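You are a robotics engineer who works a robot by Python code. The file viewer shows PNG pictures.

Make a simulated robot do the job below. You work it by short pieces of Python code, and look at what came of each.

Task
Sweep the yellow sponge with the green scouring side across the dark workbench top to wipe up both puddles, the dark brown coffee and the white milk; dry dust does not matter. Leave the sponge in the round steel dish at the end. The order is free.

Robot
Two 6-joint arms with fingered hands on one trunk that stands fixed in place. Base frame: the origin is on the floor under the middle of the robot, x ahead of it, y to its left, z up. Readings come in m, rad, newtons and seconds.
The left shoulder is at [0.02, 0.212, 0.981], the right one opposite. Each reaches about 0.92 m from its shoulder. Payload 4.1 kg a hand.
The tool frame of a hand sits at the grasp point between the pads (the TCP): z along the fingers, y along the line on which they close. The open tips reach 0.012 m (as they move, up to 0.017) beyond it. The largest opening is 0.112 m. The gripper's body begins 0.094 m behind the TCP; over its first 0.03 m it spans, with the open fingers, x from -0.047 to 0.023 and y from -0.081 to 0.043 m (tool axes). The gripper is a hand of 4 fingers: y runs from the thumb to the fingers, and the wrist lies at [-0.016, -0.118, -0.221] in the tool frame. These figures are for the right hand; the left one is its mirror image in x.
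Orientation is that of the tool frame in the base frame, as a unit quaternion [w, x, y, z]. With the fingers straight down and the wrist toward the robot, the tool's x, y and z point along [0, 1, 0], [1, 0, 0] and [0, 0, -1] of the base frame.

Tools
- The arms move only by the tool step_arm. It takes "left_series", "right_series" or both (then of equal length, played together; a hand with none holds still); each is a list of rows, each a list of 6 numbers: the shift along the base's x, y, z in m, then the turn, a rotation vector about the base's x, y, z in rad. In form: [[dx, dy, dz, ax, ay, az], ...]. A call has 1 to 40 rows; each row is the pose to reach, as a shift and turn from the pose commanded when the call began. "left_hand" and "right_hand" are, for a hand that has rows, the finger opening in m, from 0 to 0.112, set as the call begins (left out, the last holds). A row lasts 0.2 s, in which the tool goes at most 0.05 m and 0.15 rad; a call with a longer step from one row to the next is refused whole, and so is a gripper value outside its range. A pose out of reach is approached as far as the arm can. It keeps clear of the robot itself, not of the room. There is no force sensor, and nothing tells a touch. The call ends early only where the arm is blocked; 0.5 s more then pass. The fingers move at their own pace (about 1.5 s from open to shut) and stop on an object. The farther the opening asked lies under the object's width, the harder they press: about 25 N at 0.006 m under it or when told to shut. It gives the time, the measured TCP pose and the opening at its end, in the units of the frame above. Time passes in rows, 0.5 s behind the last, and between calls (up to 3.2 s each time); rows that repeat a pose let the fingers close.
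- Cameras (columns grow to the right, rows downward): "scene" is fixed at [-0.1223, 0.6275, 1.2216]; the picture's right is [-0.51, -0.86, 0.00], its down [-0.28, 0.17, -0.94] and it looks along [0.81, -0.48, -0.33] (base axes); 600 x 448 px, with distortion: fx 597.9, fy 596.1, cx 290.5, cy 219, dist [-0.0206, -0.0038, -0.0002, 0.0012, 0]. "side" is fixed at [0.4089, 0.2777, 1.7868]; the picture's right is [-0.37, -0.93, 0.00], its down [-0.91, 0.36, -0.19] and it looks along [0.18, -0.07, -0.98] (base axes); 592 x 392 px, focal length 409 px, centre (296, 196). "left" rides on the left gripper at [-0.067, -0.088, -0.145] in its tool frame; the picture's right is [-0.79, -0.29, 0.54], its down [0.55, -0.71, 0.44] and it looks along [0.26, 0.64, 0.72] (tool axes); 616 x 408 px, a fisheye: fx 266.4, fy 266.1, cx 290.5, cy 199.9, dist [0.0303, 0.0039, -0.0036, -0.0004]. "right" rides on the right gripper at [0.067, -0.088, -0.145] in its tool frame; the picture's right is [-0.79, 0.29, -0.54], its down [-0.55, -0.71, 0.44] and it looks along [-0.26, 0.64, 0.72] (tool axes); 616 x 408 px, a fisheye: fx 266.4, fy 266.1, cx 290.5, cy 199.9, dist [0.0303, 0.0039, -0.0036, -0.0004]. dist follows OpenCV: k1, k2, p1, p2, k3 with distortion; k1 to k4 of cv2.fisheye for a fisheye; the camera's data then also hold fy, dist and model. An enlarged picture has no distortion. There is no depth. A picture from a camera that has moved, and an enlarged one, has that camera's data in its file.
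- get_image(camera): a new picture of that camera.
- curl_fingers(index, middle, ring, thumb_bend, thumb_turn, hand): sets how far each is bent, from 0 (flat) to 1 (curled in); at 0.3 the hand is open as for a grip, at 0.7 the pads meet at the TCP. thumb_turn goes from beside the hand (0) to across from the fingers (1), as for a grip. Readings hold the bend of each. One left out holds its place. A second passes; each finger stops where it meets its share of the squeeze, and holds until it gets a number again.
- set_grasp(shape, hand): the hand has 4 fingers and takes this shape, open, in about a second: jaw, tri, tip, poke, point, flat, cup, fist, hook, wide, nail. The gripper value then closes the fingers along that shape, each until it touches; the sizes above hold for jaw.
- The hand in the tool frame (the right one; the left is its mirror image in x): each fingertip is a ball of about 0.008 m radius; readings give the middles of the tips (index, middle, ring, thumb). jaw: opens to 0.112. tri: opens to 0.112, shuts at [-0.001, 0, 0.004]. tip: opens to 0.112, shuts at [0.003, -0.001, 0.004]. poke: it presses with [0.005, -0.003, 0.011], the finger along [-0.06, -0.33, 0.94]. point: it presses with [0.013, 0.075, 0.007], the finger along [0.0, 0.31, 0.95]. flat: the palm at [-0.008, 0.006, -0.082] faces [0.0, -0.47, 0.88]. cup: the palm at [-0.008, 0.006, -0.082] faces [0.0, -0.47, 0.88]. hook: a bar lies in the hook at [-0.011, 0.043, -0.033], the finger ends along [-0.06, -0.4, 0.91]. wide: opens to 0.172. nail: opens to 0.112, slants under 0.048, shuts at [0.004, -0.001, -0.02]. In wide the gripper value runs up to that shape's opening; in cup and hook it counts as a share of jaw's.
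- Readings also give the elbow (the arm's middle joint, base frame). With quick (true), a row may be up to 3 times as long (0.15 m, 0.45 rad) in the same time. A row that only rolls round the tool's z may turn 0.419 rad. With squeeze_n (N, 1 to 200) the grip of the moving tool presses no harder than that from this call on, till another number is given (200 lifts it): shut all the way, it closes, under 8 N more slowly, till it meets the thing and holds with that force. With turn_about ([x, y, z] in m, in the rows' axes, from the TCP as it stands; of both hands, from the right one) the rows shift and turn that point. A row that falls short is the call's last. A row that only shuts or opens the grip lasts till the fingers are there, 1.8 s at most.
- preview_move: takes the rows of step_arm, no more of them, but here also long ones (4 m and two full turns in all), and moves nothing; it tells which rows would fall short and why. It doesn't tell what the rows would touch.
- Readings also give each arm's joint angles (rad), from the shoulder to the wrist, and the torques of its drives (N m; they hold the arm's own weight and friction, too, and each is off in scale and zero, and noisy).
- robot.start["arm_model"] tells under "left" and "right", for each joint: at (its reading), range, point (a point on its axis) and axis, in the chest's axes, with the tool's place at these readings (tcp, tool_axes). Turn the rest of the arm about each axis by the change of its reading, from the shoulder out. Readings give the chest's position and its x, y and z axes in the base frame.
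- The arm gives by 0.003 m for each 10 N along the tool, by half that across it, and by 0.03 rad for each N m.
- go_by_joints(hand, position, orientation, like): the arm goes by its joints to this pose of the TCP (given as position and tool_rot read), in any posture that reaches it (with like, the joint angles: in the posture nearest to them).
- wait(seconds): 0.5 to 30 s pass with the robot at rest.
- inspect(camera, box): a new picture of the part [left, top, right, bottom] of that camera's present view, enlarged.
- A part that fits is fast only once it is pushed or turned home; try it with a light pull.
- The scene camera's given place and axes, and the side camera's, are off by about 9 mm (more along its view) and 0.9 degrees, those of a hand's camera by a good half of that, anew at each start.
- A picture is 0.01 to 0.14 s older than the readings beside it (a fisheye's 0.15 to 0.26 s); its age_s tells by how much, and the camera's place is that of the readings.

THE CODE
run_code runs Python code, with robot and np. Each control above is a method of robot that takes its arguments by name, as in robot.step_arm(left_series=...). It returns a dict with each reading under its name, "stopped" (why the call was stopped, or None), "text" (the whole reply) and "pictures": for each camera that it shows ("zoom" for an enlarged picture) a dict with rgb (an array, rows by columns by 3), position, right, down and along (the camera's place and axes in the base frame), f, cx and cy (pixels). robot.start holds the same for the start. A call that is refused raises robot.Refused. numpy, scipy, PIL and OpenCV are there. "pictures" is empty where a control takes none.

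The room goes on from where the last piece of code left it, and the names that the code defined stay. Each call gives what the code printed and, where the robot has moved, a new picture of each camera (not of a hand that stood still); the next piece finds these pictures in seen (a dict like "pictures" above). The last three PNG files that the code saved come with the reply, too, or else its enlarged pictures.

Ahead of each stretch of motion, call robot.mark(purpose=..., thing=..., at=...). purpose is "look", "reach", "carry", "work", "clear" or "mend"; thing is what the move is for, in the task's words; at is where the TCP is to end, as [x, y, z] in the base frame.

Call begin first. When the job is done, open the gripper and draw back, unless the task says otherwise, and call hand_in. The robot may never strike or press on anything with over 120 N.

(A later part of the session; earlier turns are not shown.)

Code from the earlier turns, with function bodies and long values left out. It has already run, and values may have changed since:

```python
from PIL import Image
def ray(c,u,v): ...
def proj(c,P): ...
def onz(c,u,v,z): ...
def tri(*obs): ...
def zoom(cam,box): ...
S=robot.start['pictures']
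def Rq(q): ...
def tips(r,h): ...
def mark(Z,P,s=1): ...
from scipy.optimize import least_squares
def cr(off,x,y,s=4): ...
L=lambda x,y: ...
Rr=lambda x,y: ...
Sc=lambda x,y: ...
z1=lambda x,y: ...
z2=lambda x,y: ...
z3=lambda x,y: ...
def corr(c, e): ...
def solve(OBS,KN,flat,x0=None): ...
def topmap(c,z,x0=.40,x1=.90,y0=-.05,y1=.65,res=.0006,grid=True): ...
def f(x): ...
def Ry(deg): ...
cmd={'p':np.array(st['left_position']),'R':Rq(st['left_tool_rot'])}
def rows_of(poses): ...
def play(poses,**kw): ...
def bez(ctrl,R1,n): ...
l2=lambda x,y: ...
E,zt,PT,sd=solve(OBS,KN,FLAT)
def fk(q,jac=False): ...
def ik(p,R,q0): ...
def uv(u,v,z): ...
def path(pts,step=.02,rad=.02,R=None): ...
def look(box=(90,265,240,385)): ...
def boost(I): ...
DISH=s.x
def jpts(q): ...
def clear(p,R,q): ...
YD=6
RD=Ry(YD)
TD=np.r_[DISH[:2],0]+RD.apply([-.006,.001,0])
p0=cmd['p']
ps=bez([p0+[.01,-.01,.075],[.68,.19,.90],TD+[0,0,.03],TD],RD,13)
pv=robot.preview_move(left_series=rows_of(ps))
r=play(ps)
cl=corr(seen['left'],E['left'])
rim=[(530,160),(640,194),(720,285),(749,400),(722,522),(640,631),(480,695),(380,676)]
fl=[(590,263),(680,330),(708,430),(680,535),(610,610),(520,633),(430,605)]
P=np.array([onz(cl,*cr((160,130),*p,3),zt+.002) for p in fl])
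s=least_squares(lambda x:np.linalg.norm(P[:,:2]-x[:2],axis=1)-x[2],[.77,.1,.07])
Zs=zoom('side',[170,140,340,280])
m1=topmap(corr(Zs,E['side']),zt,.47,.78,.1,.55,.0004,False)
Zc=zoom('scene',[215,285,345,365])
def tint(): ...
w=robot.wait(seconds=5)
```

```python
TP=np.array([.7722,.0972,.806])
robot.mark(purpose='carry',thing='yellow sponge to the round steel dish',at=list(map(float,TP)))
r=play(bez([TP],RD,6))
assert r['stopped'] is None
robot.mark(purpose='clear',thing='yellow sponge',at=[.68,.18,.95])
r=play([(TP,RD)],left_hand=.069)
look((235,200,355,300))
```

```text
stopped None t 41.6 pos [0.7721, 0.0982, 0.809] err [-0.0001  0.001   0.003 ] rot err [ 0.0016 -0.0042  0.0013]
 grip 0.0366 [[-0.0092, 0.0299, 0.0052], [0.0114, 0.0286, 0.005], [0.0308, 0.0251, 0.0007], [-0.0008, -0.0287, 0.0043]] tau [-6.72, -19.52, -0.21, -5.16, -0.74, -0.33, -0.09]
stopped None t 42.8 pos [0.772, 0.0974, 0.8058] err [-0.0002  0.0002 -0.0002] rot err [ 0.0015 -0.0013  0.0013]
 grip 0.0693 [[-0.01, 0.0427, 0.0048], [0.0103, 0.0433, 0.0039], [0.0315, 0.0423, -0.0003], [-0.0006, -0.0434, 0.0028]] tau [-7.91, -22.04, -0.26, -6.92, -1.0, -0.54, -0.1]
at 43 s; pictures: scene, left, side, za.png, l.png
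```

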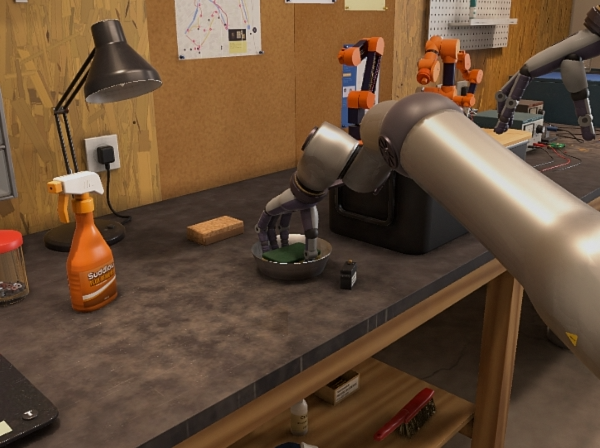

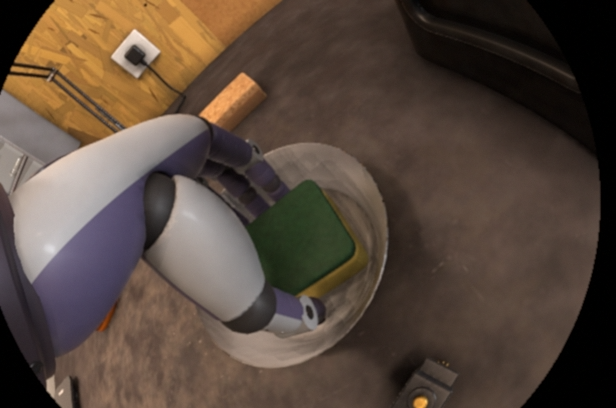

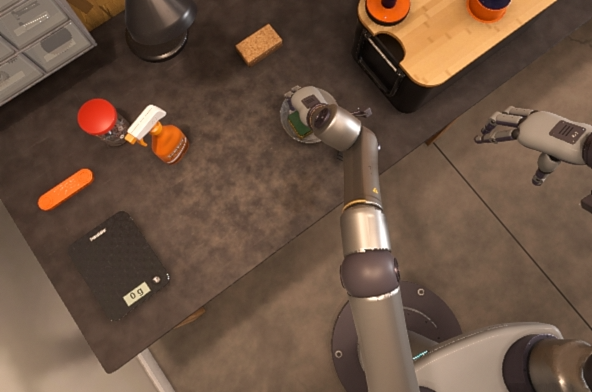

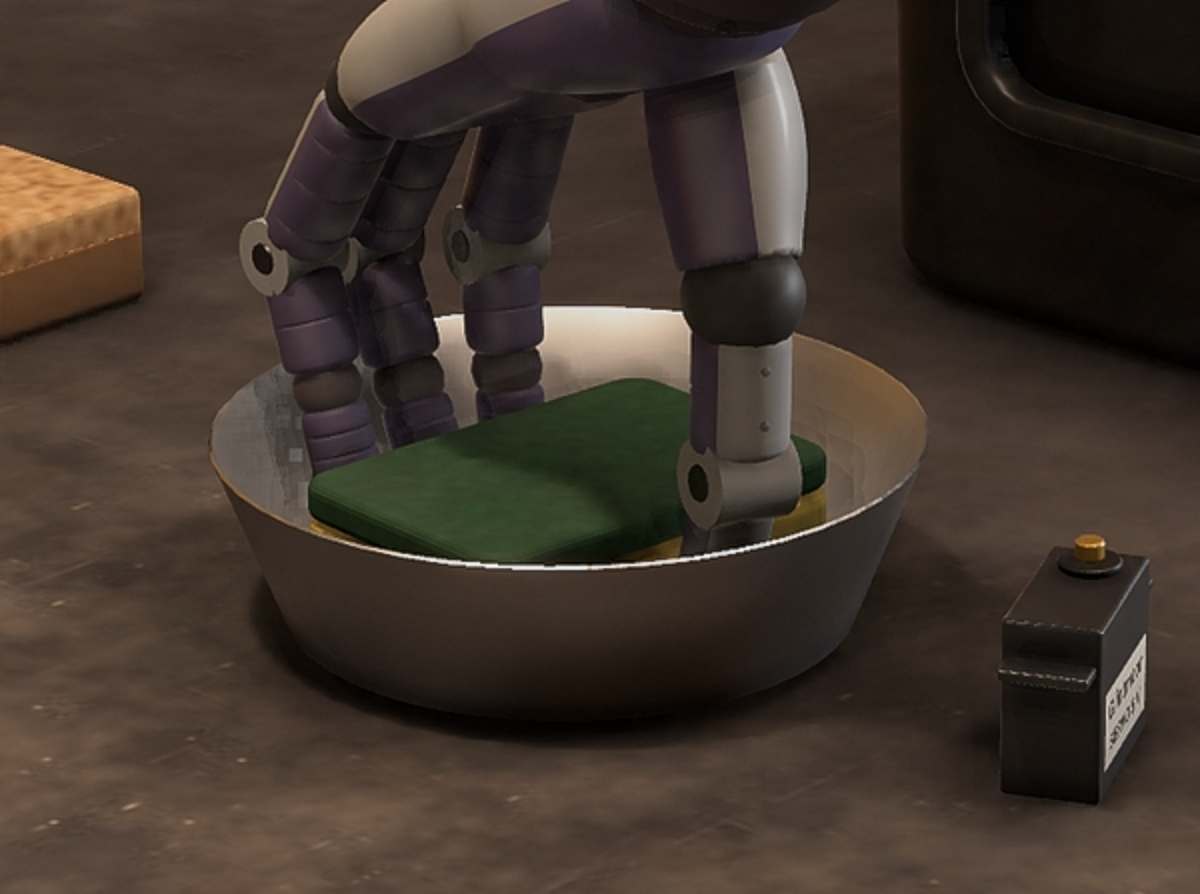

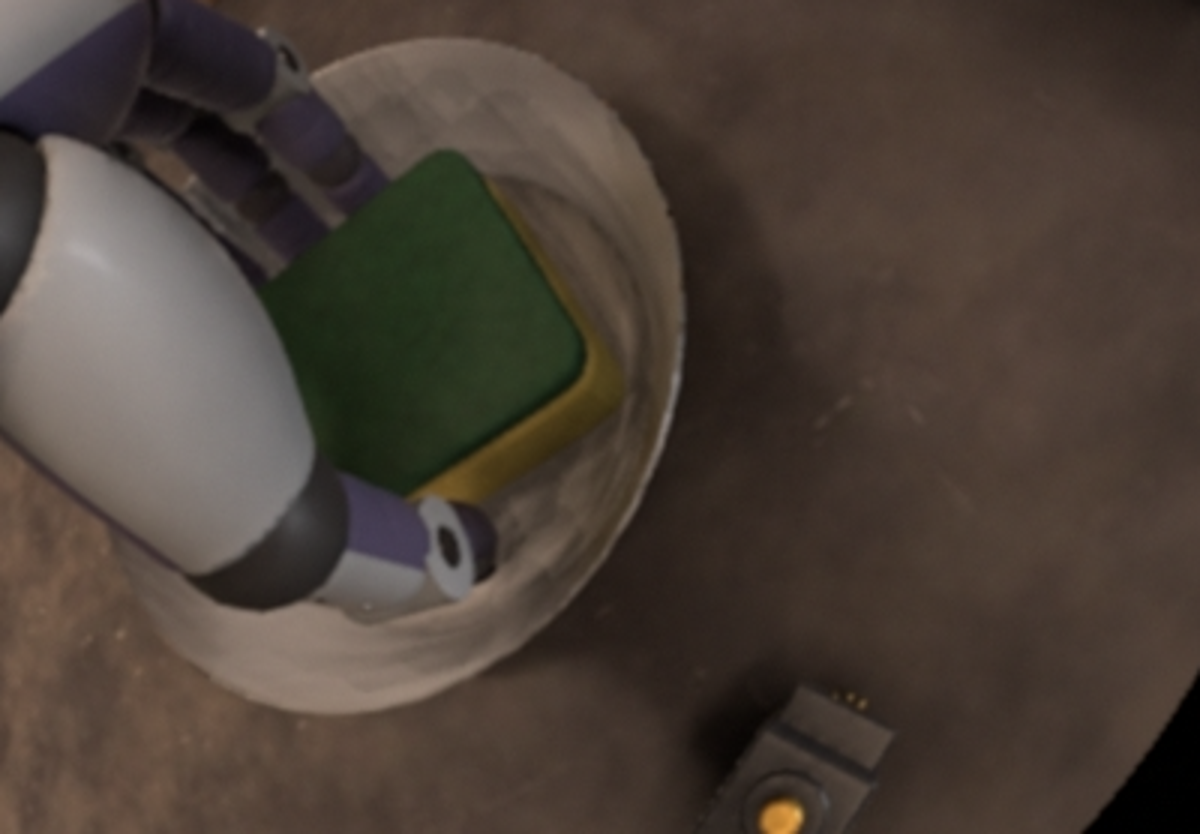

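```python
ps=bez([TP+[0,0,.075],TP+[0,0,.12],[.70,.15,.96],[.60,.2,.98]],Ry(10),11)
print(np.array([p for p,_ in ps]))
pv=robot.preview_move(left_series=rows_of(ps));print(pv['text'])
assert 'every row is in reach' in pv['text']
robot.mark(purpose='clear',thing='yellow sponge',at=[.60,.2,.98])
r=play(ps,left_hand=.075)
a=zoom('scene',[90,220,370,400]);Image.fromarray(np.clip(a['rgb']*1.4,0,255).astype(np.uint8)).resize((1200,894),Image.BICUBIC).save('za.png')
b=zoom('side',[170,70,370,270]);Image.fromarray(np.clip(b['rgb']*1.4,0,255).astype(np.uint8)).resize((1184,784),Image.BICUBIC).save('zb.png')
Image.fromarray(np.abs(robot.get_image(camera='side')['pictures']['side']['rgb'].astype(int)-S['side']['rgb']).clip(0,85).astype(np.uint8)*3).resize((1184,784)).save('diff.png')
```

```text
[[0.7721 0.0972 0.8226]
 [0.7715 0.0977 0.8433]
 [0.7691 0.0994 0.8658]
 [0.763  0.1036 0.8883]
 [0.7515 0.1114 0.9094]
 [0.7336 0.1232 0.9282]
 [0.7094 0.1386 0.9443]
 [0.6806 0.1559 0.9575]
 [0.6504 0.1733 0.9677]
 [0.6223 0.1886 0.9752]
 [0.6    0.2    0.98  ]]
every row is in reach
left fingertips at the last pose, as now bent (base frame): [[0.643, 0.198, 0.975], [0.641, 0.219, 0.976], [0.637, 0.24, 0.98], [0.557, 0.193, 0.977]]
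stopped None t 45.4 pos [0.6013, 0.2013, 0.9804] err [0.0013 0.0013 0.0004] rot err [-0.0031  0.0026 -0.0032]
 grip 0.0744 [[-0.0095, 0.0463, 0.0045], [0.0113, 0.0447, 0.0049], [0.0322, 0.0462, 0.0001], [-0.0002, -0.0462, 0.0036]] tau [-4.63, -13.59, -0.08, -6.38, -0.91, -0.28, -0.13]
at 45 s; pictures: scene, left, side, za.png, zb.png, diff.png
```

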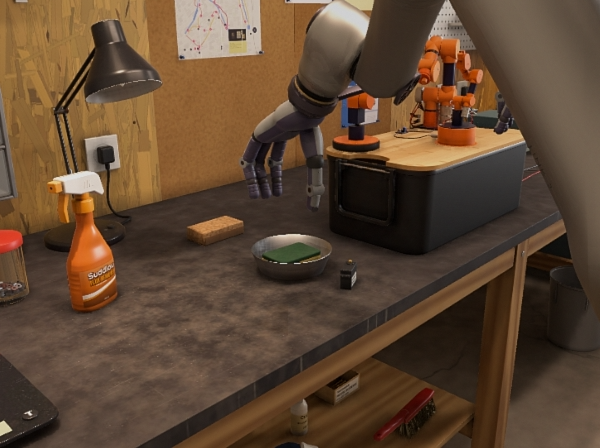

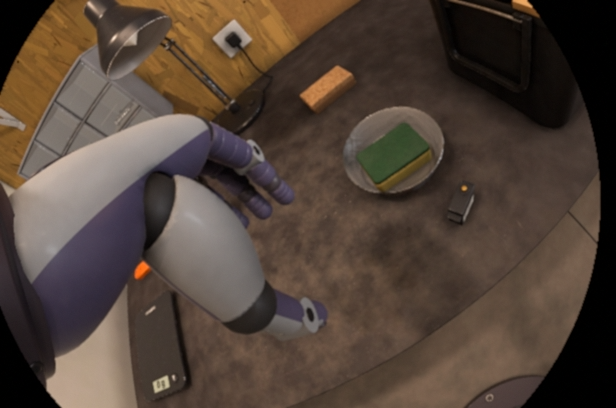

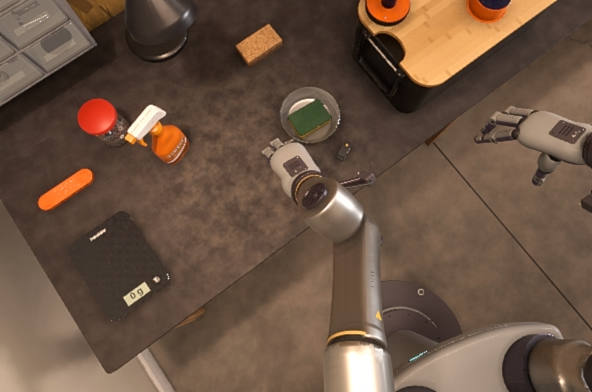

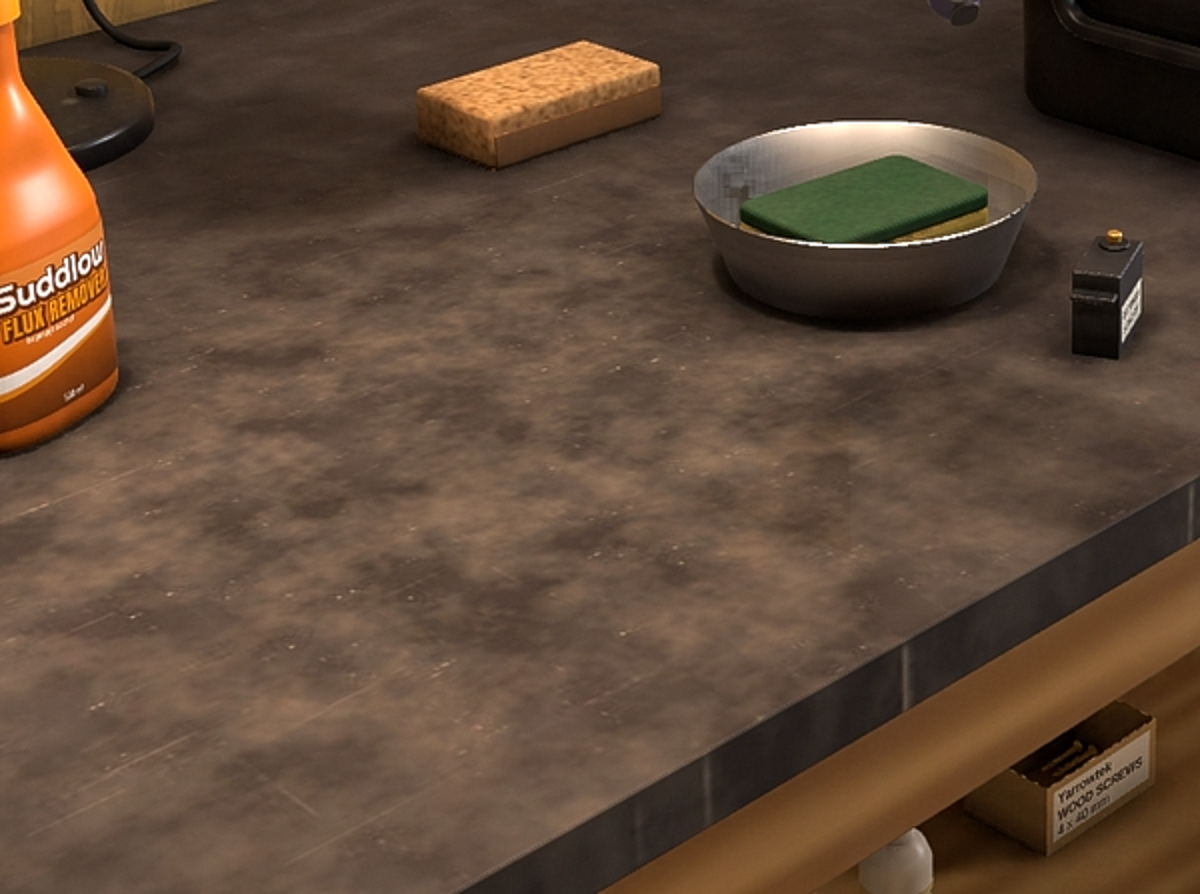

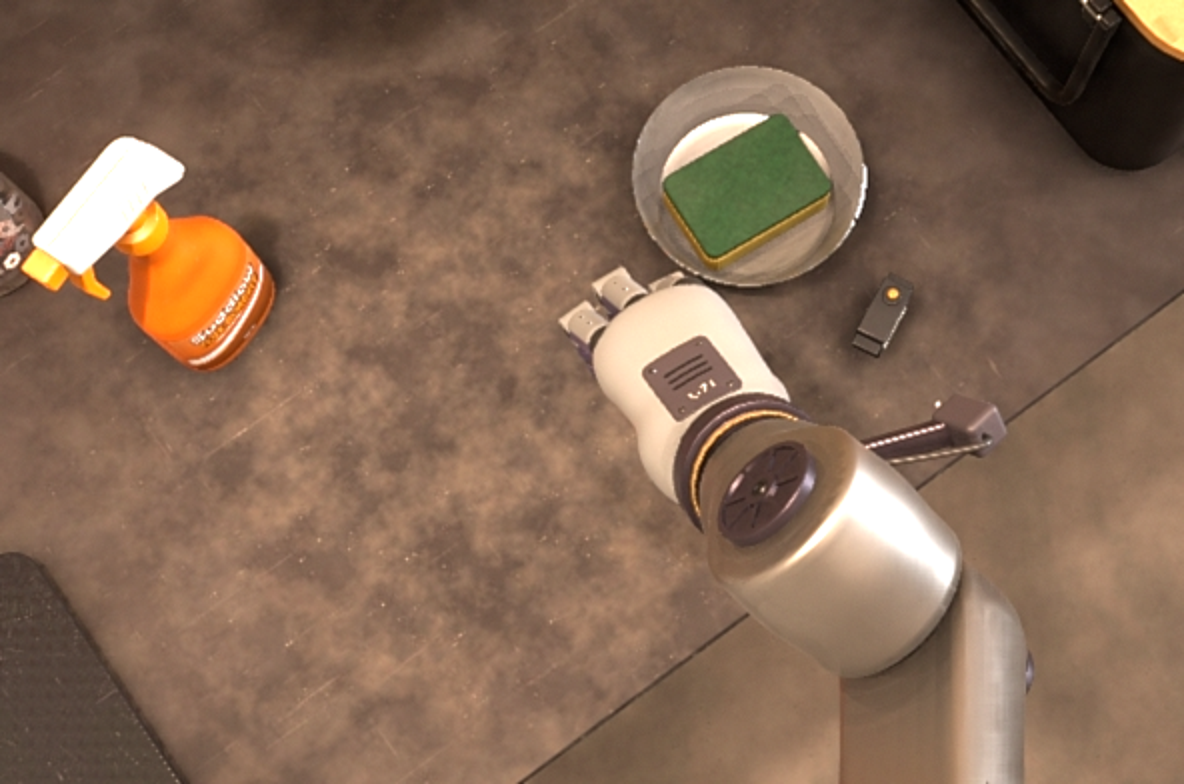

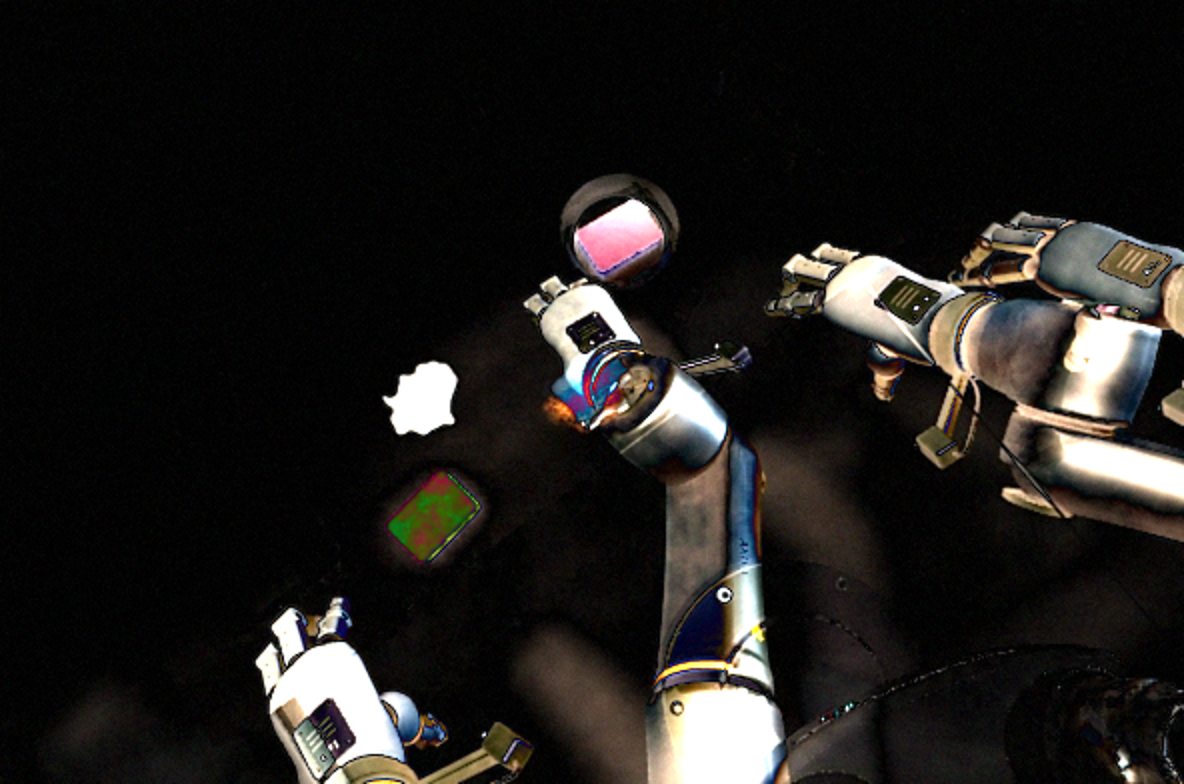

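Request:
hand_in()

```text
Handed in.
```

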